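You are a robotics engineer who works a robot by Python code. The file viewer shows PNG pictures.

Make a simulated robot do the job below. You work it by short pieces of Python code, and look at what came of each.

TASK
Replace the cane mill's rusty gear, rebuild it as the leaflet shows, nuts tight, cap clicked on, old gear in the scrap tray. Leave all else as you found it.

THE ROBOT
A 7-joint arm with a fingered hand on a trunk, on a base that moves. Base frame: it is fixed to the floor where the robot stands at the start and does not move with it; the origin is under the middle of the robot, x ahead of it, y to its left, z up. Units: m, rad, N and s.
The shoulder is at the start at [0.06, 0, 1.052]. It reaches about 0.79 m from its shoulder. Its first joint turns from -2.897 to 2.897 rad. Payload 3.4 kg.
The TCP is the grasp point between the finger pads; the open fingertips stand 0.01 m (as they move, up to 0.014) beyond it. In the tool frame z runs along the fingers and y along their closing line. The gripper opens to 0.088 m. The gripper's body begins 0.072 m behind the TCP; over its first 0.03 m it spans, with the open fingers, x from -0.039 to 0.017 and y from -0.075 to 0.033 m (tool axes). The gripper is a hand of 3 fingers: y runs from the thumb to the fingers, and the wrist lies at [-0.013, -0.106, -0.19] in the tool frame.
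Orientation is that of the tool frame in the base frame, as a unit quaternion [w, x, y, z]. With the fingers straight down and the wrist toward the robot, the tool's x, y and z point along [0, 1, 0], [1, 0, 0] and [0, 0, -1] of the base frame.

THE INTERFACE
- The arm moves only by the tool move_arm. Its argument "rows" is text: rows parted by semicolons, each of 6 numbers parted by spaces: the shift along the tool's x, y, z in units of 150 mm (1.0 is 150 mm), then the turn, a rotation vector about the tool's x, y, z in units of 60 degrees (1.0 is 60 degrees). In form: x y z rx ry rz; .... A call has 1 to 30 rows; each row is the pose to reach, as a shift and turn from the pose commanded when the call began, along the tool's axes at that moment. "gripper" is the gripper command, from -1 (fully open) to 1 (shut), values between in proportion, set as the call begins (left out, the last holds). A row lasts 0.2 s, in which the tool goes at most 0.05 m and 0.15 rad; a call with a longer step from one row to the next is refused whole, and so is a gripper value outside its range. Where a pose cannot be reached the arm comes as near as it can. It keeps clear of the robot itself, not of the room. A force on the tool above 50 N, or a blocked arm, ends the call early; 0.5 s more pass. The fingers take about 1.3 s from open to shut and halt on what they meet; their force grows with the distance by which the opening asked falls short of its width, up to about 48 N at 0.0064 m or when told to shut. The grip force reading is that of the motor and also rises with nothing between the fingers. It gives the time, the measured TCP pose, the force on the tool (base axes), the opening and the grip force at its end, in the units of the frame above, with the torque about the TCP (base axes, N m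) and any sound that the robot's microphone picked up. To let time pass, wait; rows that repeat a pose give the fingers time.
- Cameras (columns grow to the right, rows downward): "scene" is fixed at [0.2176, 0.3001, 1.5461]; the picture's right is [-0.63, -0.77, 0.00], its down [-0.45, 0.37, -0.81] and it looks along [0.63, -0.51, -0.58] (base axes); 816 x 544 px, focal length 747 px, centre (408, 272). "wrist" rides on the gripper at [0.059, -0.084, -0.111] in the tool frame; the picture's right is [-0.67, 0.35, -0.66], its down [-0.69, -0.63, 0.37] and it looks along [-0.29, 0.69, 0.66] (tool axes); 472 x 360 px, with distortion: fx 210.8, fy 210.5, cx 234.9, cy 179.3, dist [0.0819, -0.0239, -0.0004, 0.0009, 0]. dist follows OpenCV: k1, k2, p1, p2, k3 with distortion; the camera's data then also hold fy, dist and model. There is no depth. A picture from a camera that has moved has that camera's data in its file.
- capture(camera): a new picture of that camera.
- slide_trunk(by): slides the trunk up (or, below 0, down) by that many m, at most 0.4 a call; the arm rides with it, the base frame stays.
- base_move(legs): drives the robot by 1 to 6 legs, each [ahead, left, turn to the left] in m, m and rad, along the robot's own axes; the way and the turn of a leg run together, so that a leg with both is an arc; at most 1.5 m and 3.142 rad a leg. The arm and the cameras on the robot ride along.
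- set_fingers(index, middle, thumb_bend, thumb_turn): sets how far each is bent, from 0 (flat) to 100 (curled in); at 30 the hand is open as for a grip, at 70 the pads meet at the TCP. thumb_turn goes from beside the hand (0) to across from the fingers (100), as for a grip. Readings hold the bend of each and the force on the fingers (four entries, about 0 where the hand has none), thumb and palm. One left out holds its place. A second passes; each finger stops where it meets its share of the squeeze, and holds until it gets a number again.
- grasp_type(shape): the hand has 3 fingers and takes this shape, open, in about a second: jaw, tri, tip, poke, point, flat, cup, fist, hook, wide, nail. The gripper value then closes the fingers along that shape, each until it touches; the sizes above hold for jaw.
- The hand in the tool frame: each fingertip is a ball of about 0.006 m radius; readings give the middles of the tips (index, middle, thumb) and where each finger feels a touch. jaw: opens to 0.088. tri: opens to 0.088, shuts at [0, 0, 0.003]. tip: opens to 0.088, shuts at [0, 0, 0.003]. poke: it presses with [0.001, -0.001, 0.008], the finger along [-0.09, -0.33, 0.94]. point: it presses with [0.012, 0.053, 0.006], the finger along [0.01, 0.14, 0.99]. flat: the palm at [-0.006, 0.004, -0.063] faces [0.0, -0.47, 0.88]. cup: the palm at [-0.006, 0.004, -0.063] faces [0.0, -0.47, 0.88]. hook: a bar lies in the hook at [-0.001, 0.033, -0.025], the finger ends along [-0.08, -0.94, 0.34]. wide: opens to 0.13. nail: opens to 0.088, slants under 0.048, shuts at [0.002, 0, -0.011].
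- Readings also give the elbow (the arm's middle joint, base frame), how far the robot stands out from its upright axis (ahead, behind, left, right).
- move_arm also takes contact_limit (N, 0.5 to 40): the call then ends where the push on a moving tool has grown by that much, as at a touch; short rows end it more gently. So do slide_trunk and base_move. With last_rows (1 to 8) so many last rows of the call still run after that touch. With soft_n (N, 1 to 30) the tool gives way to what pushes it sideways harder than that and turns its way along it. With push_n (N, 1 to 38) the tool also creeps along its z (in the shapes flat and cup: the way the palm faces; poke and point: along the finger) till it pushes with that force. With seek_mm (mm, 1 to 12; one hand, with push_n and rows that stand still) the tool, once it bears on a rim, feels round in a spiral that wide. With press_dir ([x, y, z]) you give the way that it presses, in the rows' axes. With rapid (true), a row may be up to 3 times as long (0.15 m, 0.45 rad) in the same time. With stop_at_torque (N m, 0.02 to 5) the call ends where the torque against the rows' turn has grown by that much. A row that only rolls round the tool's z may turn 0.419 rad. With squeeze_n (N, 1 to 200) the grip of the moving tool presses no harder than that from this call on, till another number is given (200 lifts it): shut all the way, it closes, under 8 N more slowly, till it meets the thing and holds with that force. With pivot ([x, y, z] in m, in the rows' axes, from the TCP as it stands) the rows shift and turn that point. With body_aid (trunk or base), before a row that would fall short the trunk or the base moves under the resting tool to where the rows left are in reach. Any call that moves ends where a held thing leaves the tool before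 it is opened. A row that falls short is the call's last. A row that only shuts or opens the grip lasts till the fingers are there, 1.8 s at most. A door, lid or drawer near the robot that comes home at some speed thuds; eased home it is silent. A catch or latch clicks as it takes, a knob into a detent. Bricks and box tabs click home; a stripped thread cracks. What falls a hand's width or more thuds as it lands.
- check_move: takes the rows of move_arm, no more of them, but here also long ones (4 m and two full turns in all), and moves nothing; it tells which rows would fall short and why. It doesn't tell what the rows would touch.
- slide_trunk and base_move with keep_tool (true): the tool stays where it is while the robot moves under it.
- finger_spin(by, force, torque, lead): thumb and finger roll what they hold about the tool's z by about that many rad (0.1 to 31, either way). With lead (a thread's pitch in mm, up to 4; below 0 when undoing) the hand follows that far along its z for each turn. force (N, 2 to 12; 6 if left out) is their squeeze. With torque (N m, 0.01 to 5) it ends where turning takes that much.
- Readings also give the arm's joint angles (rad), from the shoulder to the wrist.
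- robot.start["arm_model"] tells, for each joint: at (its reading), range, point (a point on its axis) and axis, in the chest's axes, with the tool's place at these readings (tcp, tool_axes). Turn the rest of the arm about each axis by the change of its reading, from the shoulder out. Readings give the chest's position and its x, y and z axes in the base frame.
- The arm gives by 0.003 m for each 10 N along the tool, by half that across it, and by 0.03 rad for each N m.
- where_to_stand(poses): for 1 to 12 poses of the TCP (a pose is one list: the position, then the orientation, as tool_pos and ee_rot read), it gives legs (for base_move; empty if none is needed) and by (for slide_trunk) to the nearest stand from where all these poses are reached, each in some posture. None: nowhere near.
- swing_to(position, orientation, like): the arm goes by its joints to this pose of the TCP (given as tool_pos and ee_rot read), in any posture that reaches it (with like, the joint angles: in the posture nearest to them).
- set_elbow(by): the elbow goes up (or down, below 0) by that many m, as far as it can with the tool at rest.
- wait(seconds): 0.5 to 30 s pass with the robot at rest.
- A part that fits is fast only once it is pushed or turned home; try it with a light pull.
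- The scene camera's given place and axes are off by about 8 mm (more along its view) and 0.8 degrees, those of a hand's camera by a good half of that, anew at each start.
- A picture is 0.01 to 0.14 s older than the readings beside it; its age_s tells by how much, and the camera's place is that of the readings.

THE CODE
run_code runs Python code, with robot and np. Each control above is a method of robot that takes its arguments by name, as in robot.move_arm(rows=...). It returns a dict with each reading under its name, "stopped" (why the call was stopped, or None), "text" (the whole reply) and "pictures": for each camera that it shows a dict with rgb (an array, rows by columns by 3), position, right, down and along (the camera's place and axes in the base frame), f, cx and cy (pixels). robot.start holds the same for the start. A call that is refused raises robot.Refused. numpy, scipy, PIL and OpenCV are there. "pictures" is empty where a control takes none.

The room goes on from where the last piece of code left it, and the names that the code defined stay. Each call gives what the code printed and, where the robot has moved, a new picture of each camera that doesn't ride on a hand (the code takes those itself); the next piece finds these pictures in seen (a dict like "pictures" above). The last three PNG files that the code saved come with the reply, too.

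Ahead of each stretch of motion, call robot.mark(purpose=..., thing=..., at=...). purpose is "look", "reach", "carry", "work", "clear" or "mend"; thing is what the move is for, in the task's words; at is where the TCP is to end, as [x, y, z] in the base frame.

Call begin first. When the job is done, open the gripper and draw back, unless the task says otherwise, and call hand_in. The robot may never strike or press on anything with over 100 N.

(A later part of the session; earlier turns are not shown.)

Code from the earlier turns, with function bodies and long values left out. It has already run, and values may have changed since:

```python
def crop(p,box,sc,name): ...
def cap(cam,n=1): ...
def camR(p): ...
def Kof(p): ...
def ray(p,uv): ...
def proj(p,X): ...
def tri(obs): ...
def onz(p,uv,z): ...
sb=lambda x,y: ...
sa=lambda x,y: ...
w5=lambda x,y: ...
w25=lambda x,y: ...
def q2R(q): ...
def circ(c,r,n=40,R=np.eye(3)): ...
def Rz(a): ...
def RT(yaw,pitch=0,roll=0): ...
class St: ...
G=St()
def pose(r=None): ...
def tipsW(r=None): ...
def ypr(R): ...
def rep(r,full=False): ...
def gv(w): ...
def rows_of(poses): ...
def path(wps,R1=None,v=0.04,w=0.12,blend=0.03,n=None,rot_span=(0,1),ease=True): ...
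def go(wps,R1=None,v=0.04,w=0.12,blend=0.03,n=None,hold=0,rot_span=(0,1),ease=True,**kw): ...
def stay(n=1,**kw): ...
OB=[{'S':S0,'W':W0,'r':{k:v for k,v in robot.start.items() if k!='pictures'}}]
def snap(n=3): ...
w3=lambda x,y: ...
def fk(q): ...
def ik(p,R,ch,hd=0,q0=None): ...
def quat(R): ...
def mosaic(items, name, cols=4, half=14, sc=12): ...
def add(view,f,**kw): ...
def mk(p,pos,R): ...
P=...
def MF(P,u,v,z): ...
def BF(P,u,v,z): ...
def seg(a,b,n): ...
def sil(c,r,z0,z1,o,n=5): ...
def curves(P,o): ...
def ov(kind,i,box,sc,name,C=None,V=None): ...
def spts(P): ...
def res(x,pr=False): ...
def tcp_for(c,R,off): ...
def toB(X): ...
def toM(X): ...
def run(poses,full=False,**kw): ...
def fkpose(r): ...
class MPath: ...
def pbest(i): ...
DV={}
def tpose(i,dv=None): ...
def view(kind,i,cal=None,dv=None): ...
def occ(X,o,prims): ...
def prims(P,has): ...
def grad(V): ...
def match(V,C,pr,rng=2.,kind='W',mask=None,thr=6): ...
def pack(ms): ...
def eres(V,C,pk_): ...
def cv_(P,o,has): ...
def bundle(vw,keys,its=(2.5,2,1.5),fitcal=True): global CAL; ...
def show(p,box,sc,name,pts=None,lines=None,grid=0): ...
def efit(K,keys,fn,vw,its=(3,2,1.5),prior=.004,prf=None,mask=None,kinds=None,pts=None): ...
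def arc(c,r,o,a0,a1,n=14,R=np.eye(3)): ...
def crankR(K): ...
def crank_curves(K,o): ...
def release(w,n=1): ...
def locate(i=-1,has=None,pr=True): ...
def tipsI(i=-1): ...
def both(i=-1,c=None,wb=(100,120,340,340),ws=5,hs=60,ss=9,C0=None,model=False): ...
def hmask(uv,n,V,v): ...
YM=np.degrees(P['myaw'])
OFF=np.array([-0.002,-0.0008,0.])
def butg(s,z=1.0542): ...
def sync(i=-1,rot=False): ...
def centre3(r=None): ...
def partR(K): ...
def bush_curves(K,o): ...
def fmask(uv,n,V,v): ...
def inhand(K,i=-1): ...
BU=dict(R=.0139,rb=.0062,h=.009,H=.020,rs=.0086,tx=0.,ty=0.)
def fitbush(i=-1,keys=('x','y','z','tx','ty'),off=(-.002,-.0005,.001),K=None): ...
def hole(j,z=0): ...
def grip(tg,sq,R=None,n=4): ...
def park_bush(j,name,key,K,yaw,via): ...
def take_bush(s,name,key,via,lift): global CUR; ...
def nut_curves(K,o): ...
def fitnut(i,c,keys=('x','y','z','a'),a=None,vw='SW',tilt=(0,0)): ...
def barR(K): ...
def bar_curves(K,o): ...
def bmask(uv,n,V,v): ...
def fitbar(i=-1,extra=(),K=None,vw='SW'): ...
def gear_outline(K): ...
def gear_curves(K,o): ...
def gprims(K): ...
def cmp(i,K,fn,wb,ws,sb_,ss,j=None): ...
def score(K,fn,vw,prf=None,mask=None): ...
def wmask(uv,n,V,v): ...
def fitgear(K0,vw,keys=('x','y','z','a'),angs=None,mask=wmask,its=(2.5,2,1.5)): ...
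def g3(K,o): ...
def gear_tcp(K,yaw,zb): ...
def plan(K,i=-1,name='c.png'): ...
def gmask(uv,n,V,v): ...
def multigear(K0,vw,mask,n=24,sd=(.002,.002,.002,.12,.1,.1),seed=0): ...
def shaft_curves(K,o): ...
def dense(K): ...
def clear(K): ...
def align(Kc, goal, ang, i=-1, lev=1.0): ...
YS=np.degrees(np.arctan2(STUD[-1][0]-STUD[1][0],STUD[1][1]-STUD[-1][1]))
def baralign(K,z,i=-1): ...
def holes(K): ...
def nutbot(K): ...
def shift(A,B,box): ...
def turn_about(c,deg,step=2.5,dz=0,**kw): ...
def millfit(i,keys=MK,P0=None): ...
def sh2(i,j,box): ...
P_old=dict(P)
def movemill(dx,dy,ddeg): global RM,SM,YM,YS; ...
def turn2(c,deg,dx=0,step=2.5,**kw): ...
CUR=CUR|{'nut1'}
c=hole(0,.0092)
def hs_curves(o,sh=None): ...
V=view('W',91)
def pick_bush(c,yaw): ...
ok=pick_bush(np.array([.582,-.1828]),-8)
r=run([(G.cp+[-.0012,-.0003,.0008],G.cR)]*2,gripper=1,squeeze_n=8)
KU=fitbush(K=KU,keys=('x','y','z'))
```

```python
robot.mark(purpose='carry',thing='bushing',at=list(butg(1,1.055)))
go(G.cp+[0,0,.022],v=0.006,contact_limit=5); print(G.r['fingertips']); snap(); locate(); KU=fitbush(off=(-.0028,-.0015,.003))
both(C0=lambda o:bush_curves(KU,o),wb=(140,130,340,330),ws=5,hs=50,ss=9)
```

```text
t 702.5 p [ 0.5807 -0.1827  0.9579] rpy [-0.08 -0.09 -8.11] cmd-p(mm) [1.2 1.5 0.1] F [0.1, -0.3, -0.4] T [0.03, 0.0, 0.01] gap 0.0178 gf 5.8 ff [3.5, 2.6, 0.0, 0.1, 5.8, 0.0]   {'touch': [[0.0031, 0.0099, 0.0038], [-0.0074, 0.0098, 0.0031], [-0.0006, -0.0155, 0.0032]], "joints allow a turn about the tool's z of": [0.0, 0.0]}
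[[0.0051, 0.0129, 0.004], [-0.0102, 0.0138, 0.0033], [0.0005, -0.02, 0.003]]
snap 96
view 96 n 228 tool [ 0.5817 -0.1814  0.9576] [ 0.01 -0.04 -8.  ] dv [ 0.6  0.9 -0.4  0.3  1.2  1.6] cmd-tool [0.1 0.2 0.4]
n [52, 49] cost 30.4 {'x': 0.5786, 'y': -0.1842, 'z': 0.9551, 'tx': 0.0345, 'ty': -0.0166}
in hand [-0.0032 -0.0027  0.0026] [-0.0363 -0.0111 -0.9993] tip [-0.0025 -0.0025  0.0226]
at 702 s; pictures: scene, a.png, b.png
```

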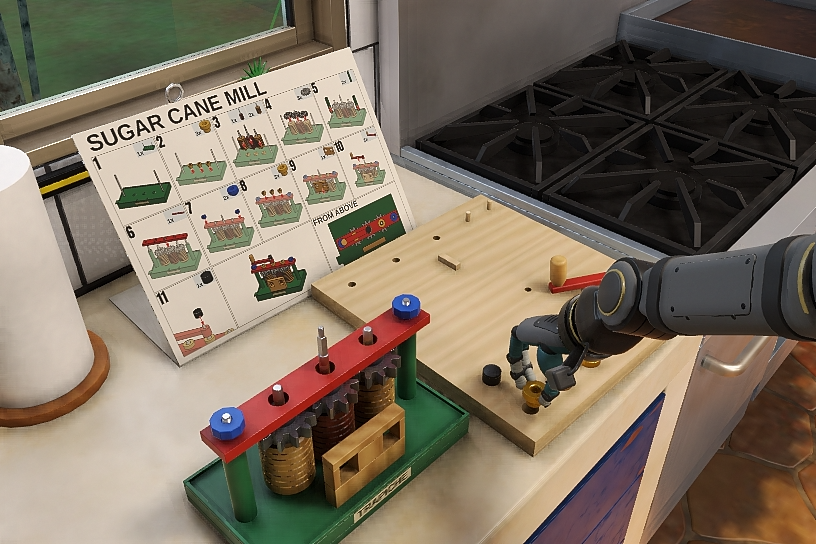

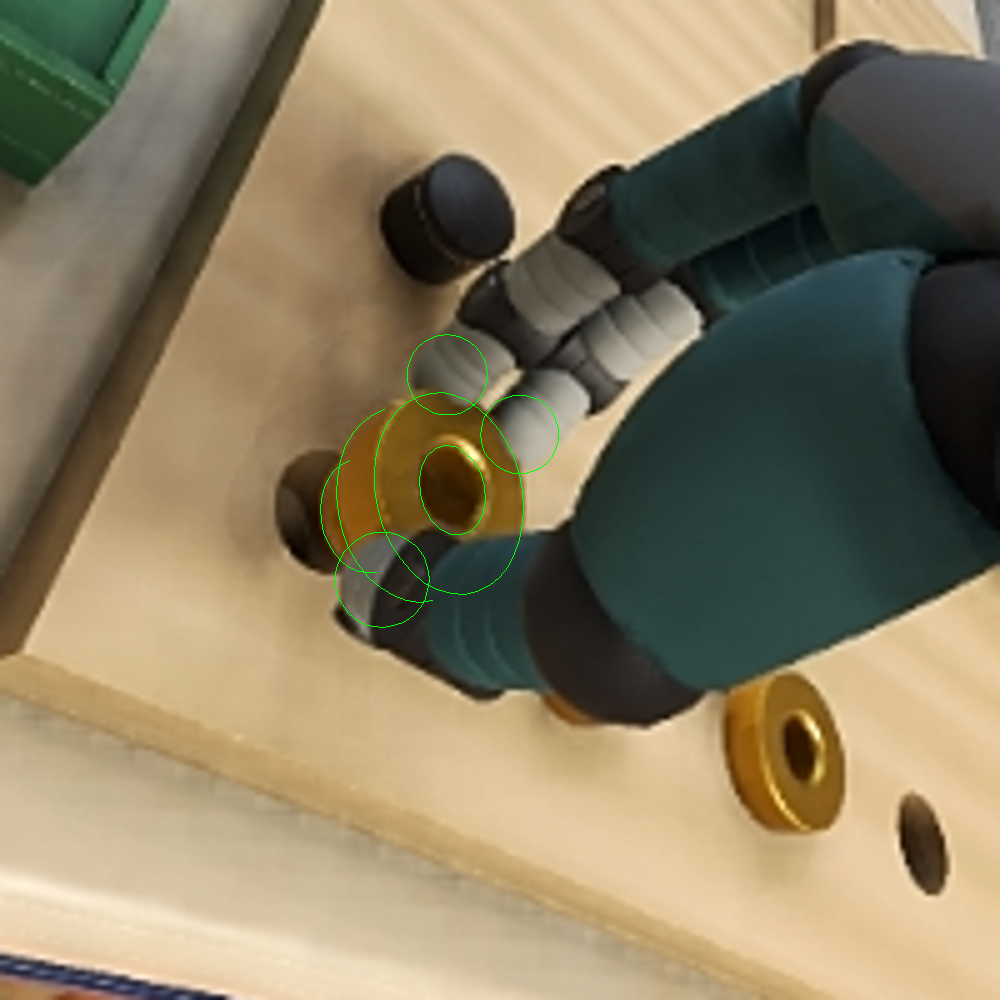

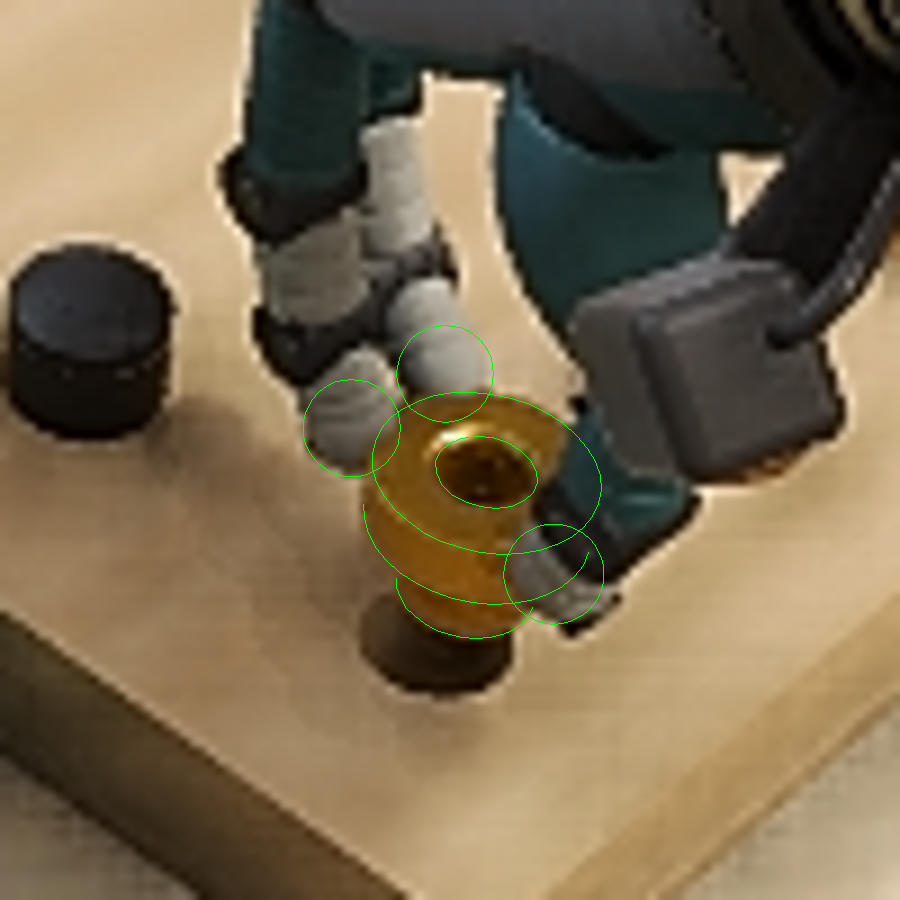

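```python
def bushtip(K): return np.array([K['x'],K['y'],K['z']])-partR(K)[:,2]*K['H']
def carry_bush(s,K,ztip,yaw=None):
    a,b=inhand(K); tipo=a-b*K['H']; Rb=RT(YM if yaw is None else yaw); tg=tcp_for(MF(P,0,s*P['pr'],ztip),Rb,tipo)
    zt=max(1.135,tg[2]+.018)
    go([np.r_[G.cp[:2],zt],np.r_[tg[:2],zt],tg],Rb,v=0.035,blend=[0.09,0.03],rot_span=(.2,.85))
    snap(); locate(); K=fitbush(off=a); print('tip-goal',((bushtip(K)-MF(P,0,s*P['pr'],ztip))*1000).round(1))
    both(C0=lambda o:{**bush_curves(K,o),**hs_curves(o)},wb=(120,110,340,330),ws=5,hs=55,ss=9); return K
KU=carry_bush(1,KU,1.0635)
```

```text
t 706.4 p [0.6669 0.081  1.0867] rpy [ 0.06 -0.41  6.73] cmd-p(mm) [ 1.   1.4 -0.6] F [-0.4, 0.4, -0.8] T [-0.02, 0.0, 0.02] gap 0.019 gf 4.9 ff [3.6, 2.9, 0.1, 0.0, 6.2, 0.1]   {'touch': [[0.0038, 0.0102, 0.0025], [-0.0079, 0.0097, 0.0034], [0.0006, -0.0157, 0.003]], "joints allow a turn about the tool's z of": [1.745, -2.094]}
snap 97
view 97 n 242 tool [0.6666 0.0817 1.0863] [ 0.09 -0.44  6.66] dv [-0.4  0.8  0.1  0.6 -0.1 -0.2] cmd-tool [ 1.3  0.7 -0.2]
n [27, 53] cost 24.2 {'x': 0.6645, 'y': 0.0787, 'z': 1.0842, 'tx': 0.0638, 'ty': -0.0107}
in hand [-0.0028 -0.0025  0.002 ] [-0.0605 -0.0103 -0.9981] tip [-0.0016 -0.0023  0.022 ]
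tip-goal [-1.1  0.4  0.7]
at 706 s; pictures: scene, a.png, b.png
```

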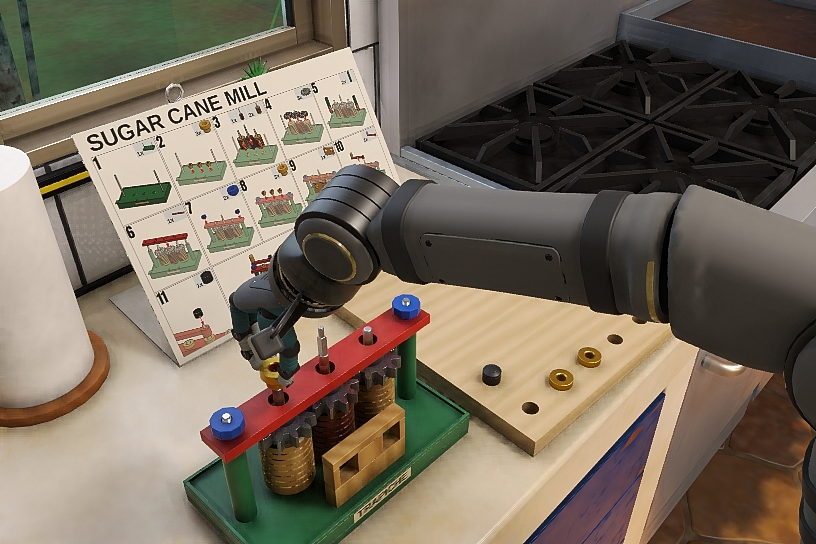

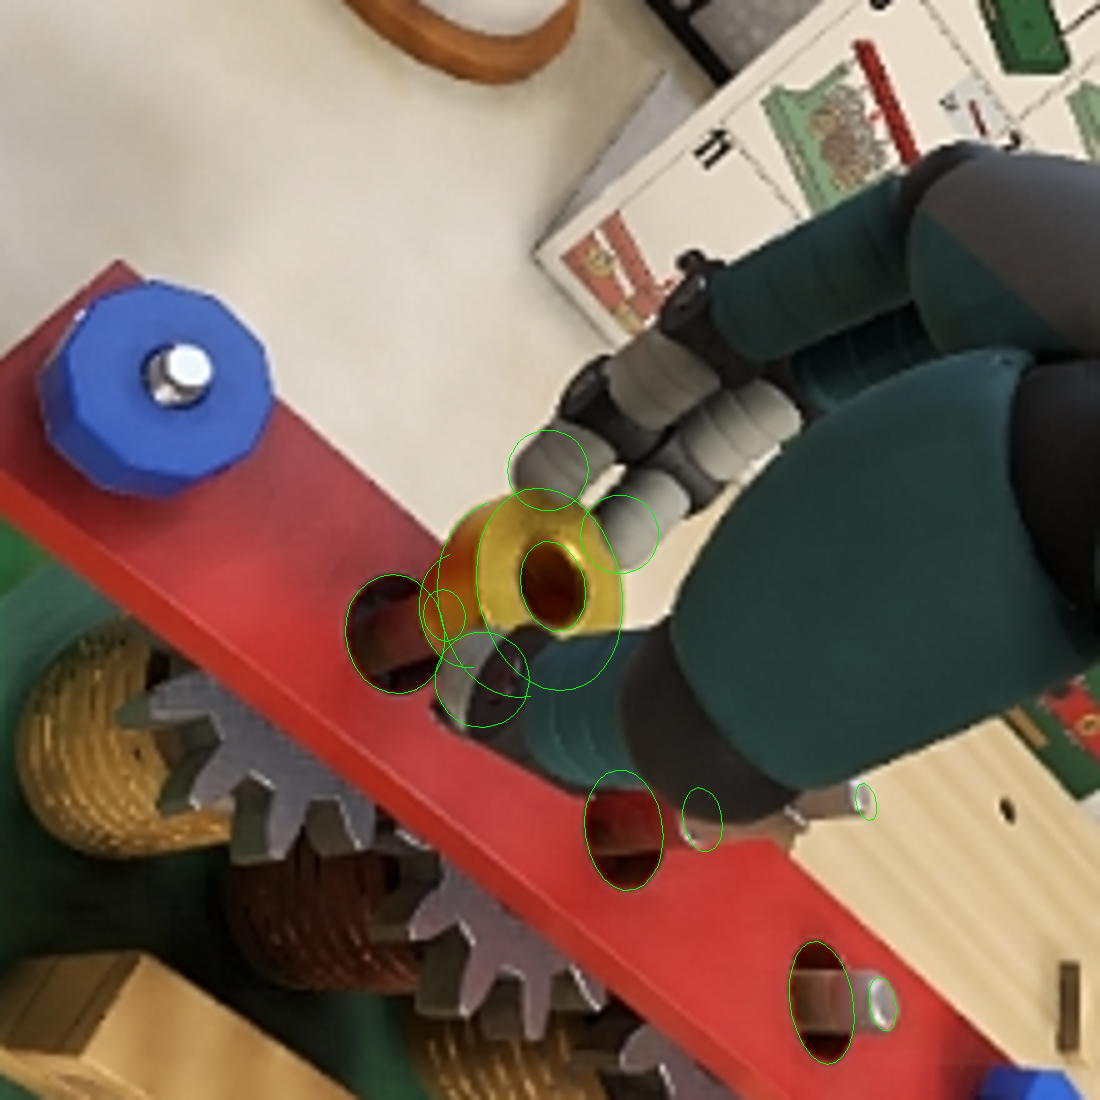

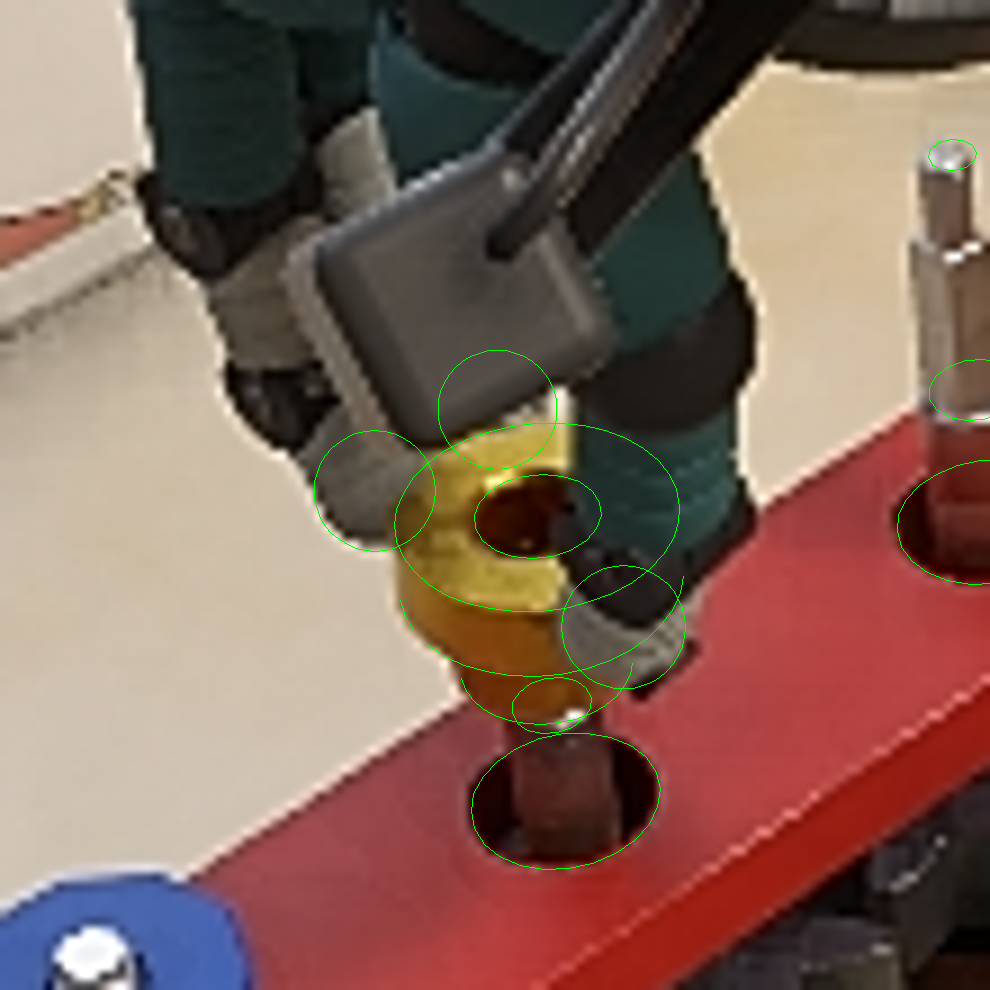

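```python
for i,s in ((17,-1),(18,-1),(22,0),(23,0),(27,1),(28,1)):
    K=fitbush(i); g=MF(P_old,0,s*P['pr'],0); print(i,'top',((np.array([K['x'],K['y']])-g[:2])*1000).round(1),'tip',((bushtip(K)-g)[:2]*1000).round(1),'tool',tpose(i)[0]-g); print()
K=fitbush(97,keys=('x','y','z'),off=(-.0028,-.0025,.002)); print((bushtip(K)-MF(P,0,P['pr'],1.0635))*1000)
```

```text
n [57, 58] cost 31.3 {'x': 0.6816, 'y': -0.0338, 'z': 1.0533, 'tx': -0.0022, 'ty': -0.0069}
in hand [-0.0012 -0.0008  0.0007] [ 0.0005 -0.0028 -1.    ] tip [-0.0012 -0.0007  0.0207]
17 top [ 0.6 -0.1] tip [ 0.8 -0.2] tool [0.0013 0.0012 1.054 ]

n [59, 54] cost 34.8 {'x': 0.6821, 'y': -0.0352, 'z': 1.084, 'tx': 0.0231, 'ty': 0.0329}
in hand [-0.0028  0.0003  0.0017] [-0.0283  0.0328 -0.9991] tip [-0.0022 -0.0003  0.0217]
18 top [ 1.  -1.5] tip [ 0.4 -1. ] tool [0.0004 0.0013 1.0857]

n [24, 48] cost 15.7 {'x': 0.6759, 'y': 0.0225, 'z': 1.0537, 'tx': -0.0315, 'ty': 0.0471}
in hand [-0.0026  0.0004  0.0012] [ 0.0191  0.0496 -0.9986] tip [-0.003  -0.0006  0.0211]
22 top [ 1.2 -0.4] tip [ 0.2 -1. ] tool [0.0004 0.0022 1.0548]

n [50, 43] cost 25.4 {'x': 0.6757, 'y': 0.022, 'z': 1.1288, 'tx': 0.0487, 'ty': -0.0033}
in hand [-0.003   0.0002  0.0002] [-0.0547 -0.0081 -0.9985] tip [-0.0019  0.0003  0.0202]
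23 top [ 0.9 -0.9] tip [1.  0.1] tool [0.0005 0.0021 1.129 ]

n [12, 52] cost 17.3 {'x': 0.6699, 'y': 0.079, 'z': 1.0524, 'tx': -0.0216, 'ty': 0.0091}
in hand [-0.0036  0.0003  0.0016] [ 0.0181  0.016  -0.9997] tip [-0.004  -0.      0.0216]
27 top [ 1.4 -0.4] tip [ 1.2 -0.8] tool [0.0007 0.0032 1.0541]

n [21, 45] cost 22.0 {'x': 0.6702, 'y': 0.0783, 'z': 1.0873, 'tx': -0.0028, 'ty': 0.0533}
in hand [-0.0043 -0.0002  0.0001] [-0.0055  0.0568 -0.9984] tip [-0.0042 -0.0014  0.0201]
28 top [ 1.6 -1.1] tip [ 0.6 -1.2] tool [0.0014 0.0032 1.0874]

n [26, 51] cost 35.0 {'x': 0.6644, 'y': 0.0791, 'z': 1.0846}
in hand [-0.0024 -0.0025  0.0016] [ 0.0016  0.0076 -1.    ] tip [-0.0024 -0.0027  0.0216]
[-1.3716 -0.5191  1.1197]
at 706 s; pictures: none, as the robot has not moved
```

```python
a=G.cp+[.0016,.0002,-.003]; b=np.r_[a[:2],1.0530]
go([a,b],v=0.003,blend=.0005,ease=False,contact_limit=2.5)
snap(); locate(); KU=fitbush(off=(-.0028,-.0025,.002))
both(C0=lambda o:{**bush_curves(KU,o)},wb=(120,110,340,330),ws=5,hs=55,ss=9)
```

```text
t 709.6 p [0.6687 0.0831 1.0546] rpy [ 0.22 -0.42  6.73] cmd-p(mm) [ 0.8 -0.5  0. ] F [0.5, 0.7, 1.2] T [0.01, 0.03, 0.0] gap 0.0181 gf 6.2 ff [3.9, 3.9, 0.0, 0.0, 7.1, 0.0] STOP stopped in row 12: the force on the tool changed by as much as was asked; the commanded pose now lies on the row's line, as far along as the tool got {'touch': [[0.0029, 0.01, 0.0043], [-0.0083, 0.0107, 0.0028], [-0.0012, -0.0154, 0.0033]], "joints allow a turn about the tool's z of": [1.92, -2.094], 'stopped in row 12': "the force on the tool changed by as much as was asked; the commanded pose now lies on the row's line, as far along as the tool got"}
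snap 98
view 98 n 220 tool [0.6683 0.082  1.055 ] [ 0.13 -0.46  6.64] dv [-0.2 -0.2  0.4 -0.6 -1.1 -0.1] cmd-tool [ 1.3  0.5 -0.4]
n [17, 47] cost 18.7 {'x': 0.6663, 'y': 0.0792, 'z': 1.0536, 'tx': -0.0175, 'ty': 0.0132}
in hand [-0.0026 -0.0023  0.0014] [ 0.0182  0.0232 -0.9996] tip [-0.003  -0.0027  0.0214]
at 710 s; pictures: scene, a.png, b.png
```

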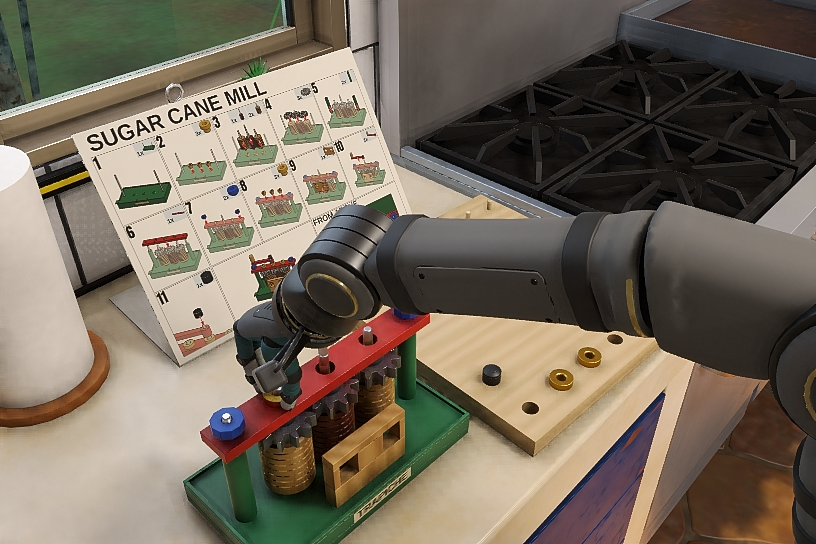

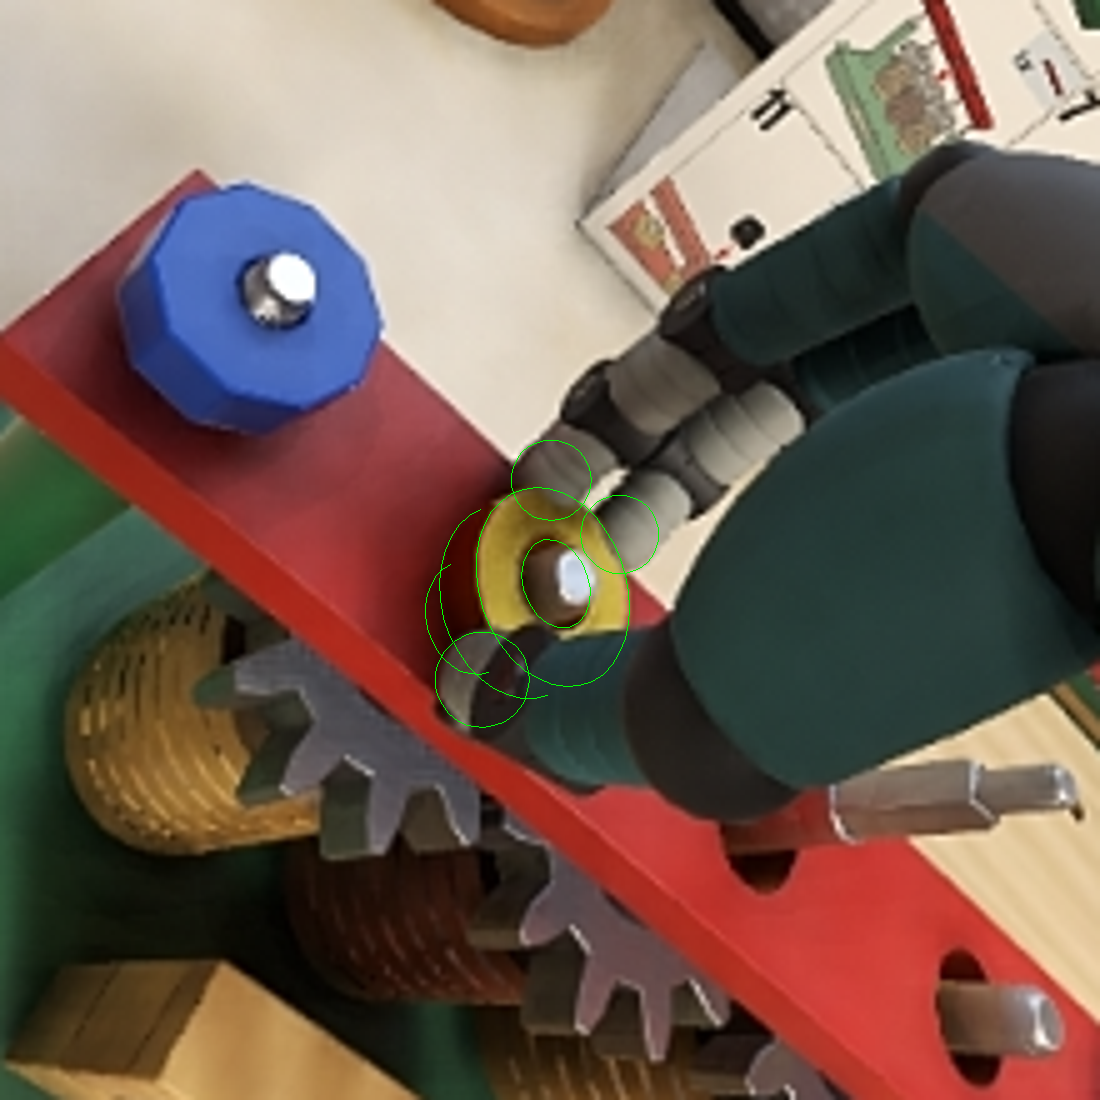

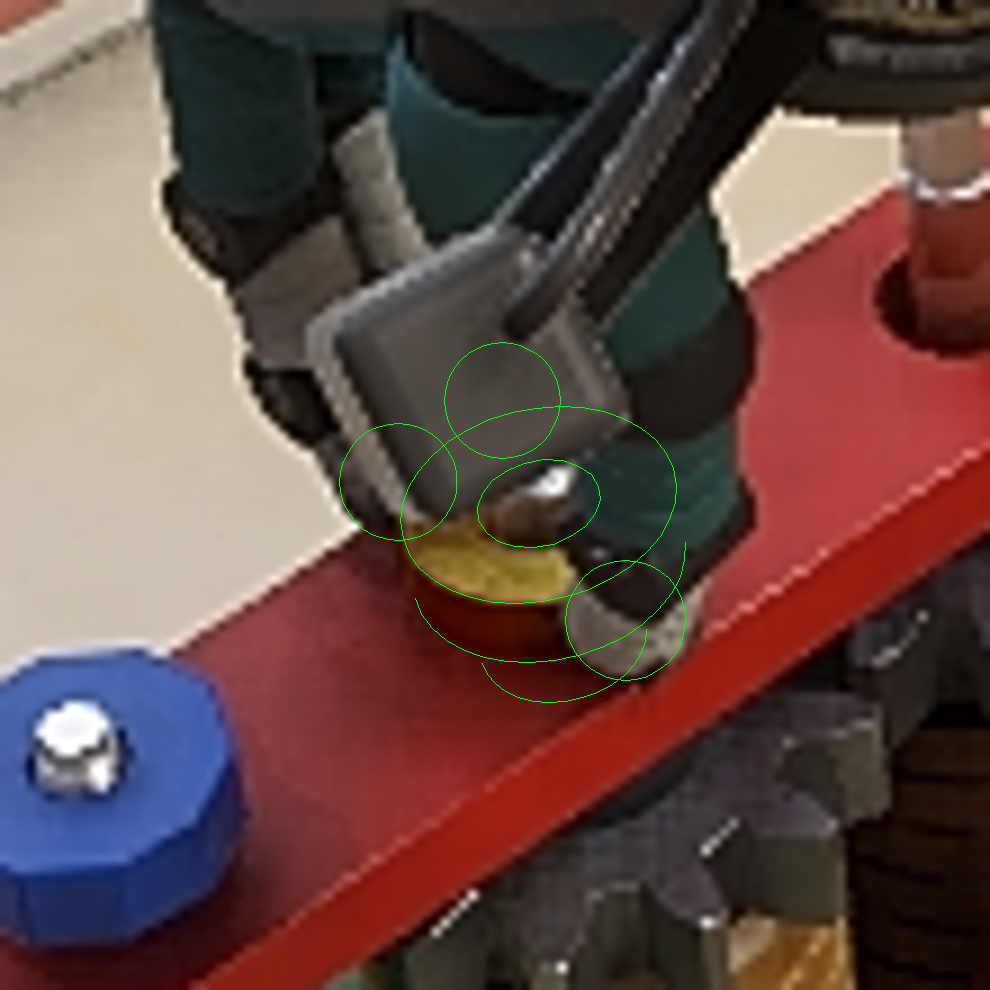

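```python
def to_bush(j,yaw,zt=1.13):
    Rb=RT(yaw); tg=tcp_for(hole(j,.0108),Rb,OFF)
    robot.mark(purpose='reach',thing='bushing',at=list(tg))
    go([np.r_[G.cp[:2],zt],np.r_[tg[:2],1.11],tg+[0,0,.03]],Rb,v=0.045,blend=[0.035,0.07],rot_span=(.15,.85))
    snap(); locate(); c=hole(j,.0087); K=fitbush(K=dict(BU,x=c[0],y=c[1],z=c[2]),keys=('x','y')); print(c)
    both(C0=lambda o:bush_curves(K,o),wb=(120,110,340,330),ws=5,hs=70,ss=7); return K
robot.mark(purpose='clear',thing='bushing',at=list(G.cp+[0,0,.07]))
release(0.044); CUR=CUR|{'bu1'}
KU=to_bush(1,-15)
c=MF(P,0,P['pr'],1.0529); V=view('S',len(OB)-1); ov('S',len(OB)-1,(245,365,315,435),12,'c.png',bush_curves(dict(BU,x=c[0],y=c[1],z=c[2]),V['position']))
```

```text
t 711.1 p [0.6685 0.0801 1.055 ] rpy [ 0.06 -0.41  6.73] cmd-p(mm) [ 1.   2.5 -0.4] F [0.2, 0.0, 0.3] T [0.03, -0.02, 0.01] gap 0.044 gf 0.2 ff [0.1, 0.1, 0.1, 0.0, 0.0, 0.0]   {'mean force': [0.06, 0.16, 0.54], "joints allow a turn about the tool's z of": [1.92, -2.094]}
t 714.8 p [ 0.5853 -0.2393  0.9651] rpy [  0.2   -0.3  -14.79] cmd-p(mm) [1.8 3.  0.5] F [0.4, 0.8, 0.1] T [0.01, -0.01, 0.02] gap 0.0446 gf 0.0 ff [0.1, 0.1, 0.0, 0.0, 0.1, 0.0]   {"joints allow a turn about the tool's z of": [0.0, 0.0]}
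snap 99
view 99 n 192 tool [ 0.5864 -0.2374  0.9648] [  0.2   -0.2  -14.77] dv [ 0.4  1.7 -0.2  0.4 -0.   0.4] cmd-tool [0.7 1.1 0.7]
n [74, 74] cost 50.0 {'x': 0.5867, 'y': -0.2391}
in hand [-0.0016  0.0006  0.0314] [ 0.0035  0.0034 -1.    ] tip [-0.0017  0.0005  0.0514]
[ 0.5858 -0.238   0.9335]
at 715 s; pictures: scene, a.png, b.png, c.png
```

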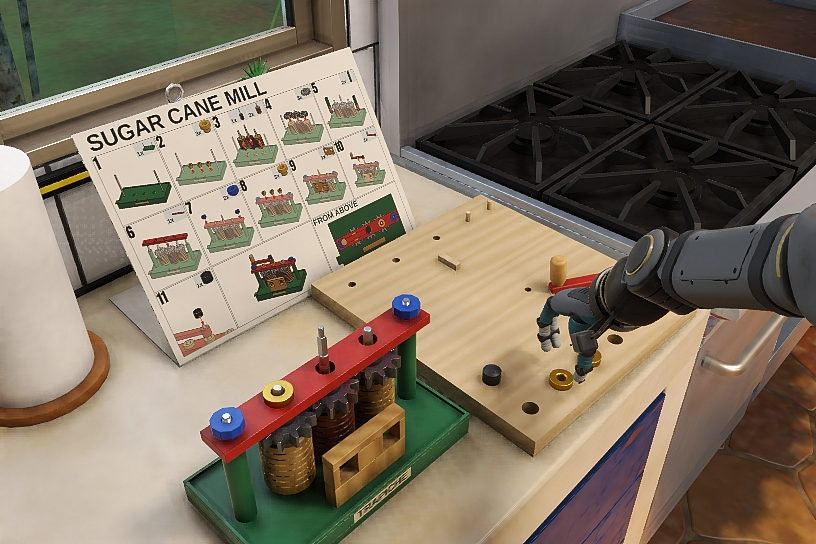

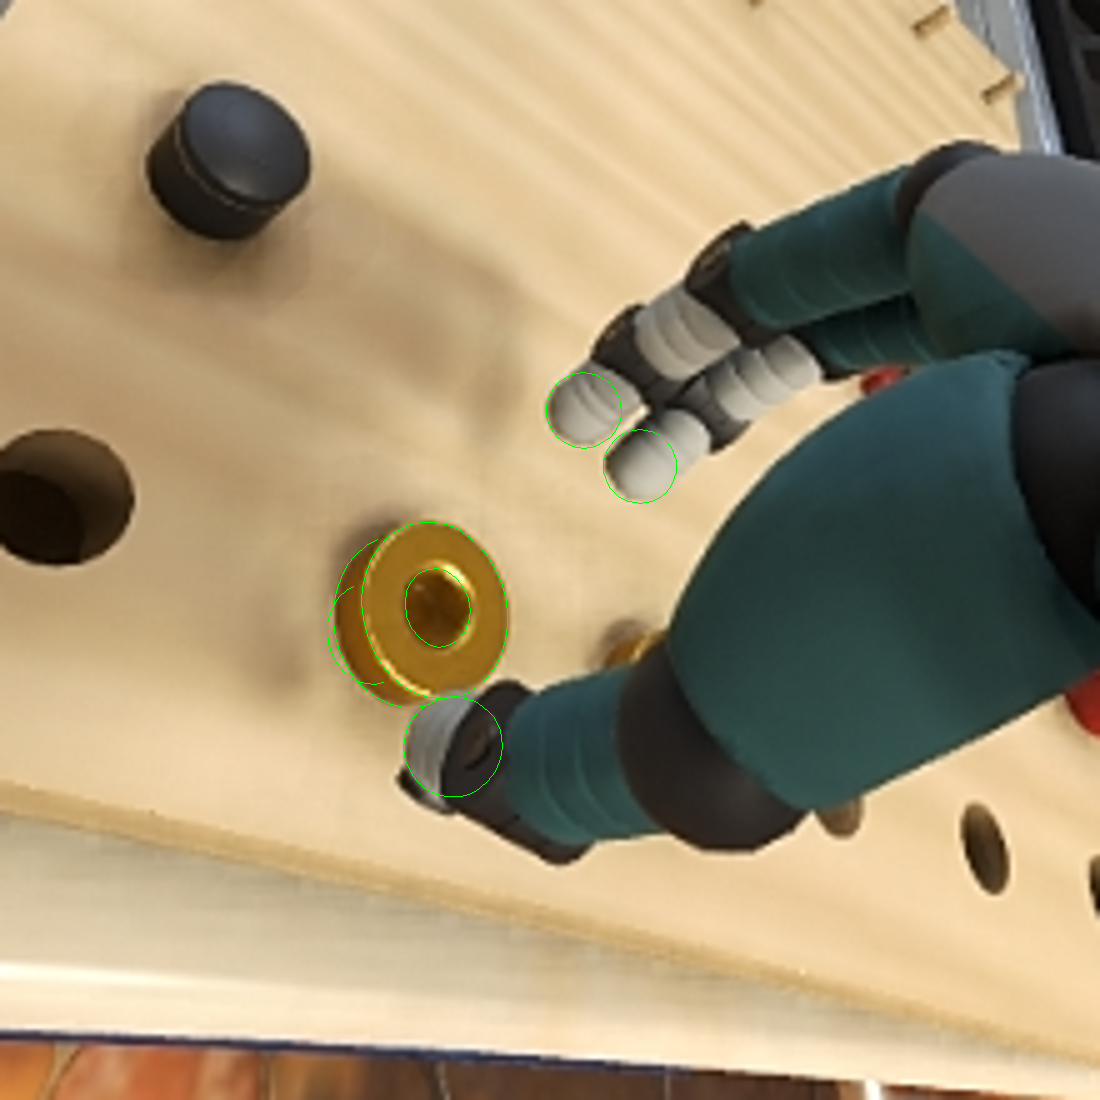

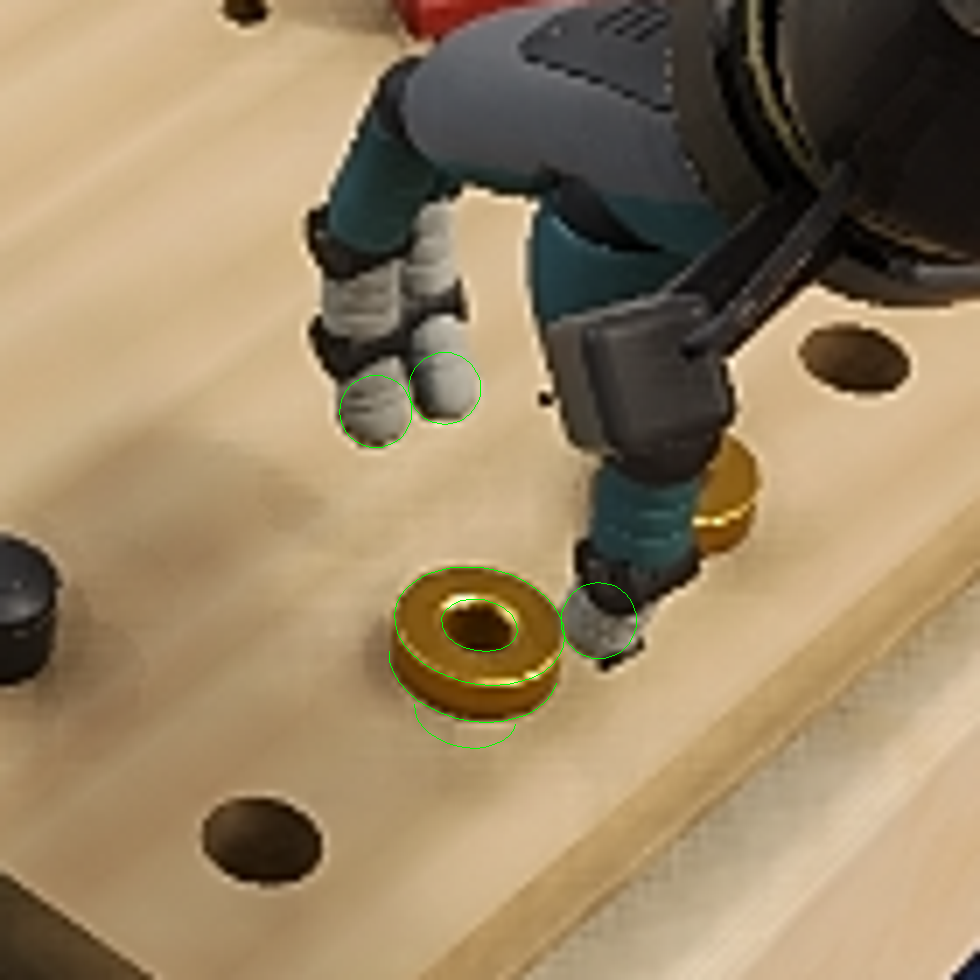

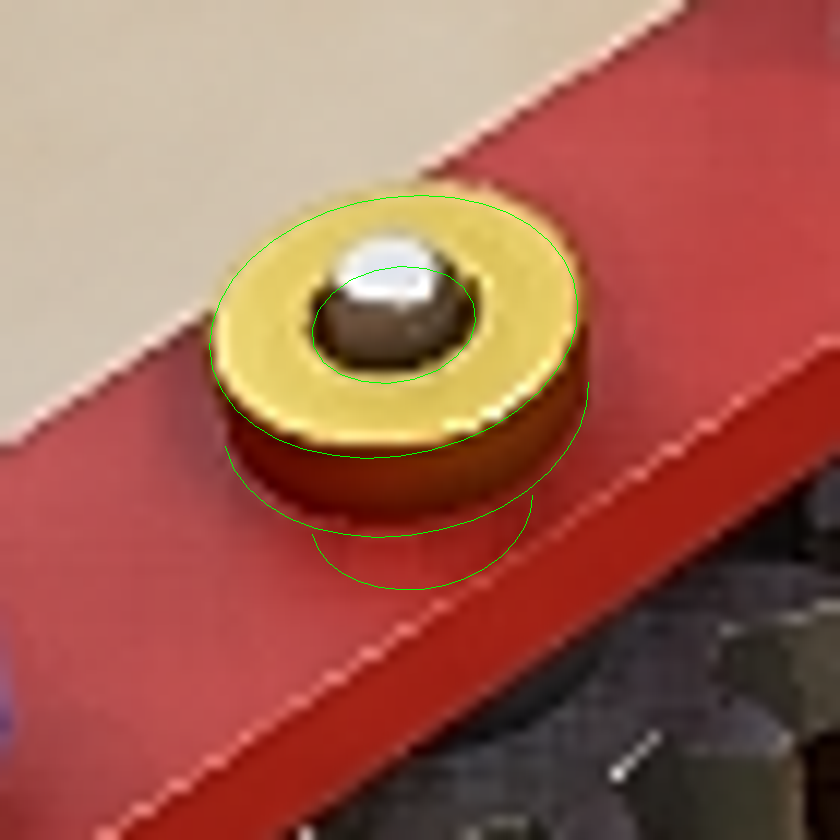

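```python
def pick_bush(c,yaw,z=.9357):
    Rb=RT(yaw); tg=tcp_for(np.r_[c[:2],z],Rb,[-.0022,-.0012,0]); sync()
    go([tg+[0,0,.012],tg+[0,0,.0012]],Rb,v=0.008,blend=.004,rot_span=(0,.6),gripper=gv(0.040))
    snap(); sync()
    ok=grip(tg,8,n=5); print(ok); snap(); locate()
    return ok
ok=pick_bush(np.array([.5861,-.2389]),-15)
KU=fitbush(K=KU,keys=('x','y','z'))
ff=G.r['finger forces']
if ok and min(ff[0],ff[1])>1 and ff[4]>3.5:
    robot.mark(purpose='carry',thing='bushing',at=list(butg(0,1.055)))
    go(G.cp+[0,0,.022],v=0.006,contact_limit=5); snap(); locate(); KU=fitbush(off=(-.0025,-.0015,.0025))
both(C0=lambda o:bush_curves(KU,o),wb=(140,130,340,330),ws=5,hs=50,ss=9)
```

```text
view 99 n 198 tool [ 0.5864 -0.2374  0.9649] [  0.2   -0.19 -14.77] dv [ 0.4  1.7 -0.1  0.5  0.1  0.5] cmd-tool [0.7 1.1 0.7]
t 716.2 p [ 0.5874 -0.2362  0.9363] rpy [  0.27  -0.21 -14.79] cmd-p(mm) [ 0.4 -0.9  0.6] F [-0.5, 0.9, 0.3] T [0.01, -0.02, -0.01] gap 0.0391 gf 0.1 ff [0.1, 0.0, 0.0, 0.1, 0.0, 0.0]   {"joints allow a turn about the tool's z of": [0.0, -3.316]}
snap 100
view 100 n 178 tool [ 0.5884 -0.2363  0.9368] [  0.2   -0.19 -14.76] dv [ 0.5  0.5 -0.1 -0.4  0.6  0.4] cmd-tool [-0.6 -0.8  0.1]
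t 717.7 p [ 0.5876 -0.2376  0.9362] rpy [  0.34  -0.12 -14.79] cmd-p(mm) [ 0.2  0.5 -0.5] F [0.2, 0.2, 1.4] T [-0.01, -0.02, -0.02] gap 0.0207 gf 5.9 ff [4.8, 2.4, 0.1, 0.0, 8.2, 0.1]   {'mean force': [-0.14, 0.14, 1.73], 'touch': [[0.0041, 0.0113, 0.0038], [-0.0071, 0.0106, 0.0025], [0.0, -0.0155, 0.0031]], "joints allow a turn about the tool's z of": [0.0, -3.316]}
True
snap 101
view 101 n 176 tool [ 0.5879 -0.2373  0.9359] [  0.29  -0.12 -14.78] dv [ 0.3 -0.2 -0.7 -0.5  0.8 -0.1] cmd-tool [-0.1  0.2 -0.2]
n [48, 58] cost 36.2 {'x': 0.5874, 'y': -0.2401, 'z': 0.9324}
in hand [-0.0028  0.0002  0.0035] [ 0.005   0.0021 -1.    ] tip [-0.0029  0.0001  0.0235]
t 719.1 p [ 0.5872 -0.238   0.9585] rpy [  0.36  -0.28 -14.79] cmd-p(mm) [ 0.6  0.9 -0.8] F [0.4, 0.3, -0.7] T [0.01, -0.03, 0.03] gap 0.0206 gf 5.4 ff [3.6, 1.9, 0.0, 0.1, 5.3, 0.0]   {'touch': [[0.0033, 0.0114, 0.0027], [-0.0068, 0.0107, 0.0031], [-0.0008, -0.0146, 0.0023]], "joints allow a turn about the tool's z of": [0.0, 0.0]}
snap 102
view 102 n 197 tool [ 0.5879 -0.2373  0.9581] [  0.3   -0.22 -14.81] dv [ 0.7  1.  -0.4 -0.2  1.3  0.7] cmd-tool [-0.   0.2 -0.4]
n [51, 61] cost 41.0 {'x': 0.5865, 'y': -0.2404, 'z': 0.9545, 'tx': 0.0177, 'ty': 0.0065}
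in hand [-0.0034 -0.0005  0.0036] [-0.0103  0.0147 -0.9998] tip [-0.0032 -0.0008  0.0236]
at 719 s; pictures: scene, a.png, b.png
```

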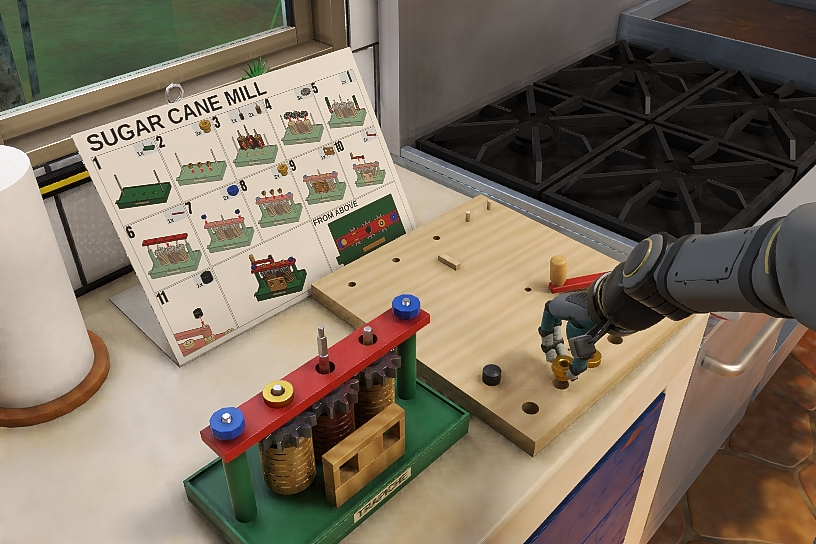

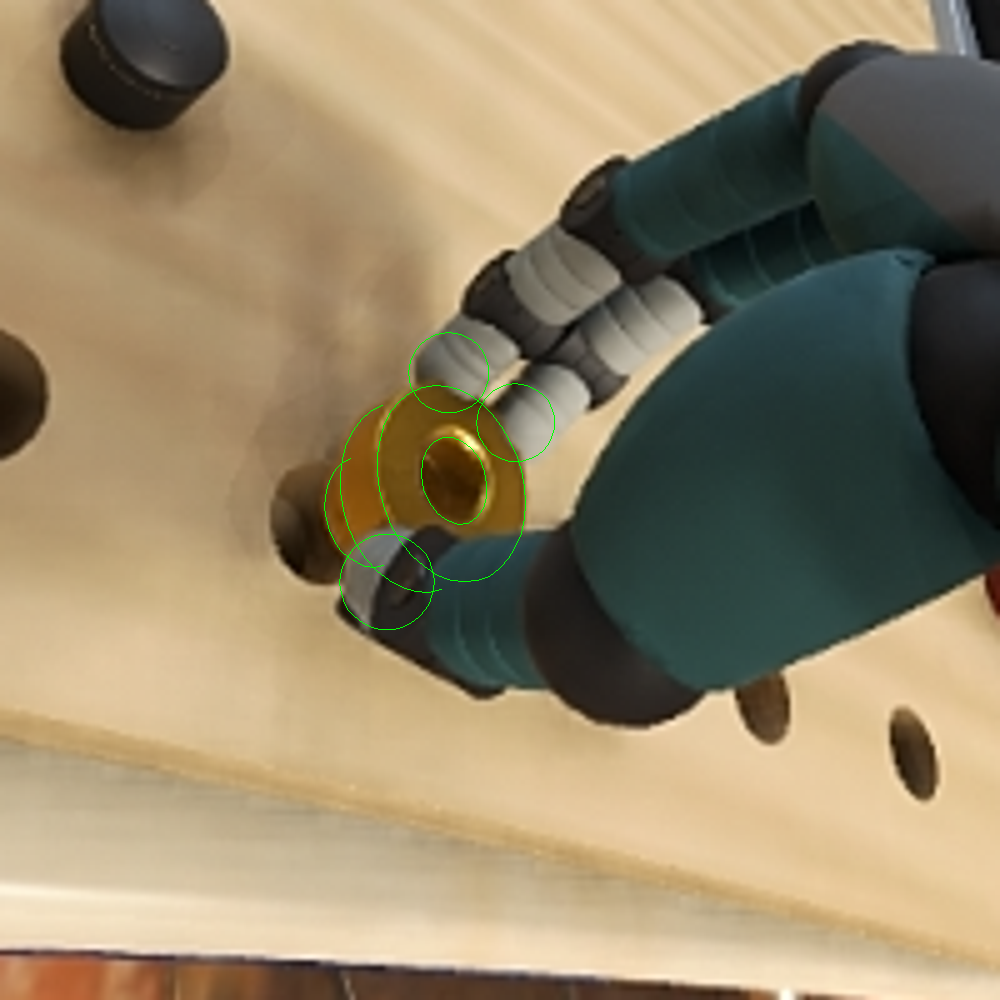

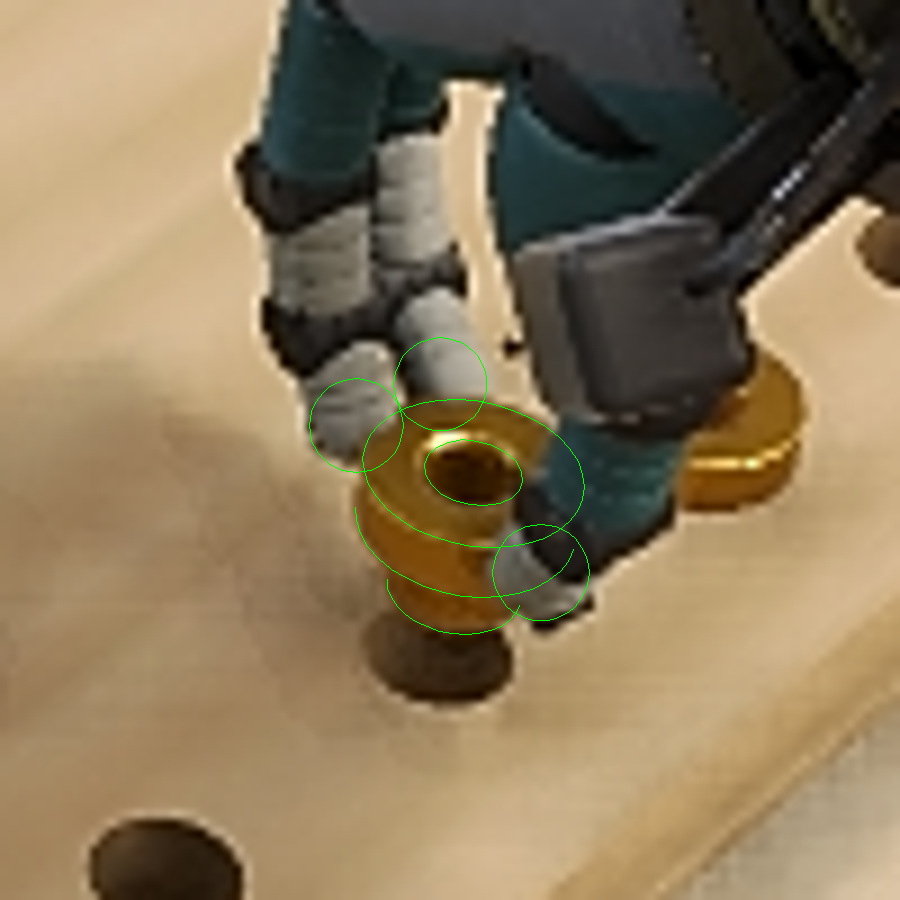

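```python
KU=carry_bush(0,KU,1.101)
i=len(OB)-1; c=MF(P,0,P['pr'],1.0529); KL=efit(dict(BU,x=c[0],y=c[1],z=c[2]),['x','y','z'],lambda K,o:{k:v for k,v in bush_curves(K,o).items() if k!='sb'},[('S',99),('W',i)],kinds='S'); print(c)
V=view('W',i); ov('W',i,(100,150,220,260),9,'c.png',bush_curves(KL,V['position']))
```

```text
t 723.0 p [0.6709 0.0261 1.1254] rpy [-0.17 -0.15  6.9 ] cmd-p(mm) [ 2.   0.3 -0.8] F [0.0, -0.6, -0.9] T [0.01, 0.02, 0.0] gap 0.019 gf 5.7 ff [4.0, 2.0, 0.0, 0.0, 5.7, 0.1]   {'touch': [[0.0029, 0.0109, 0.0035], [-0.0069, 0.0112, 0.0034], [-0.0005, -0.0156, 0.0032]], "joints allow a turn about the tool's z of": [1.745, -1.745]}
snap 103
view 103 n 291 tool [0.6709 0.026  1.1255] [-0.14 -0.21  6.87] dv [-0.1  0.  -0.2 -0.4 -0.4  0.3] cmd-tool [ 1.9  0.4 -0.9]
n [54, 53] cost 37.3 {'x': 0.6691, 'y': 0.0236, 'z': 1.1245, 'tx': 0.0131, 'ty': 0.0016}
in hand [-0.0021 -0.0022  0.001 ] [-0.0156  0.0037 -0.9999] tip [-0.0018 -0.0022  0.021 ]
tip-goal [-3.4  0.8  3.5]
n [71, 72] cost 39.2 {'x': 0.6661, 'y': 0.079, 'z': 1.0532}
[0.6658 0.0796 1.0529]
at 723 s; pictures: scene, a.png, b.png, c.png
```

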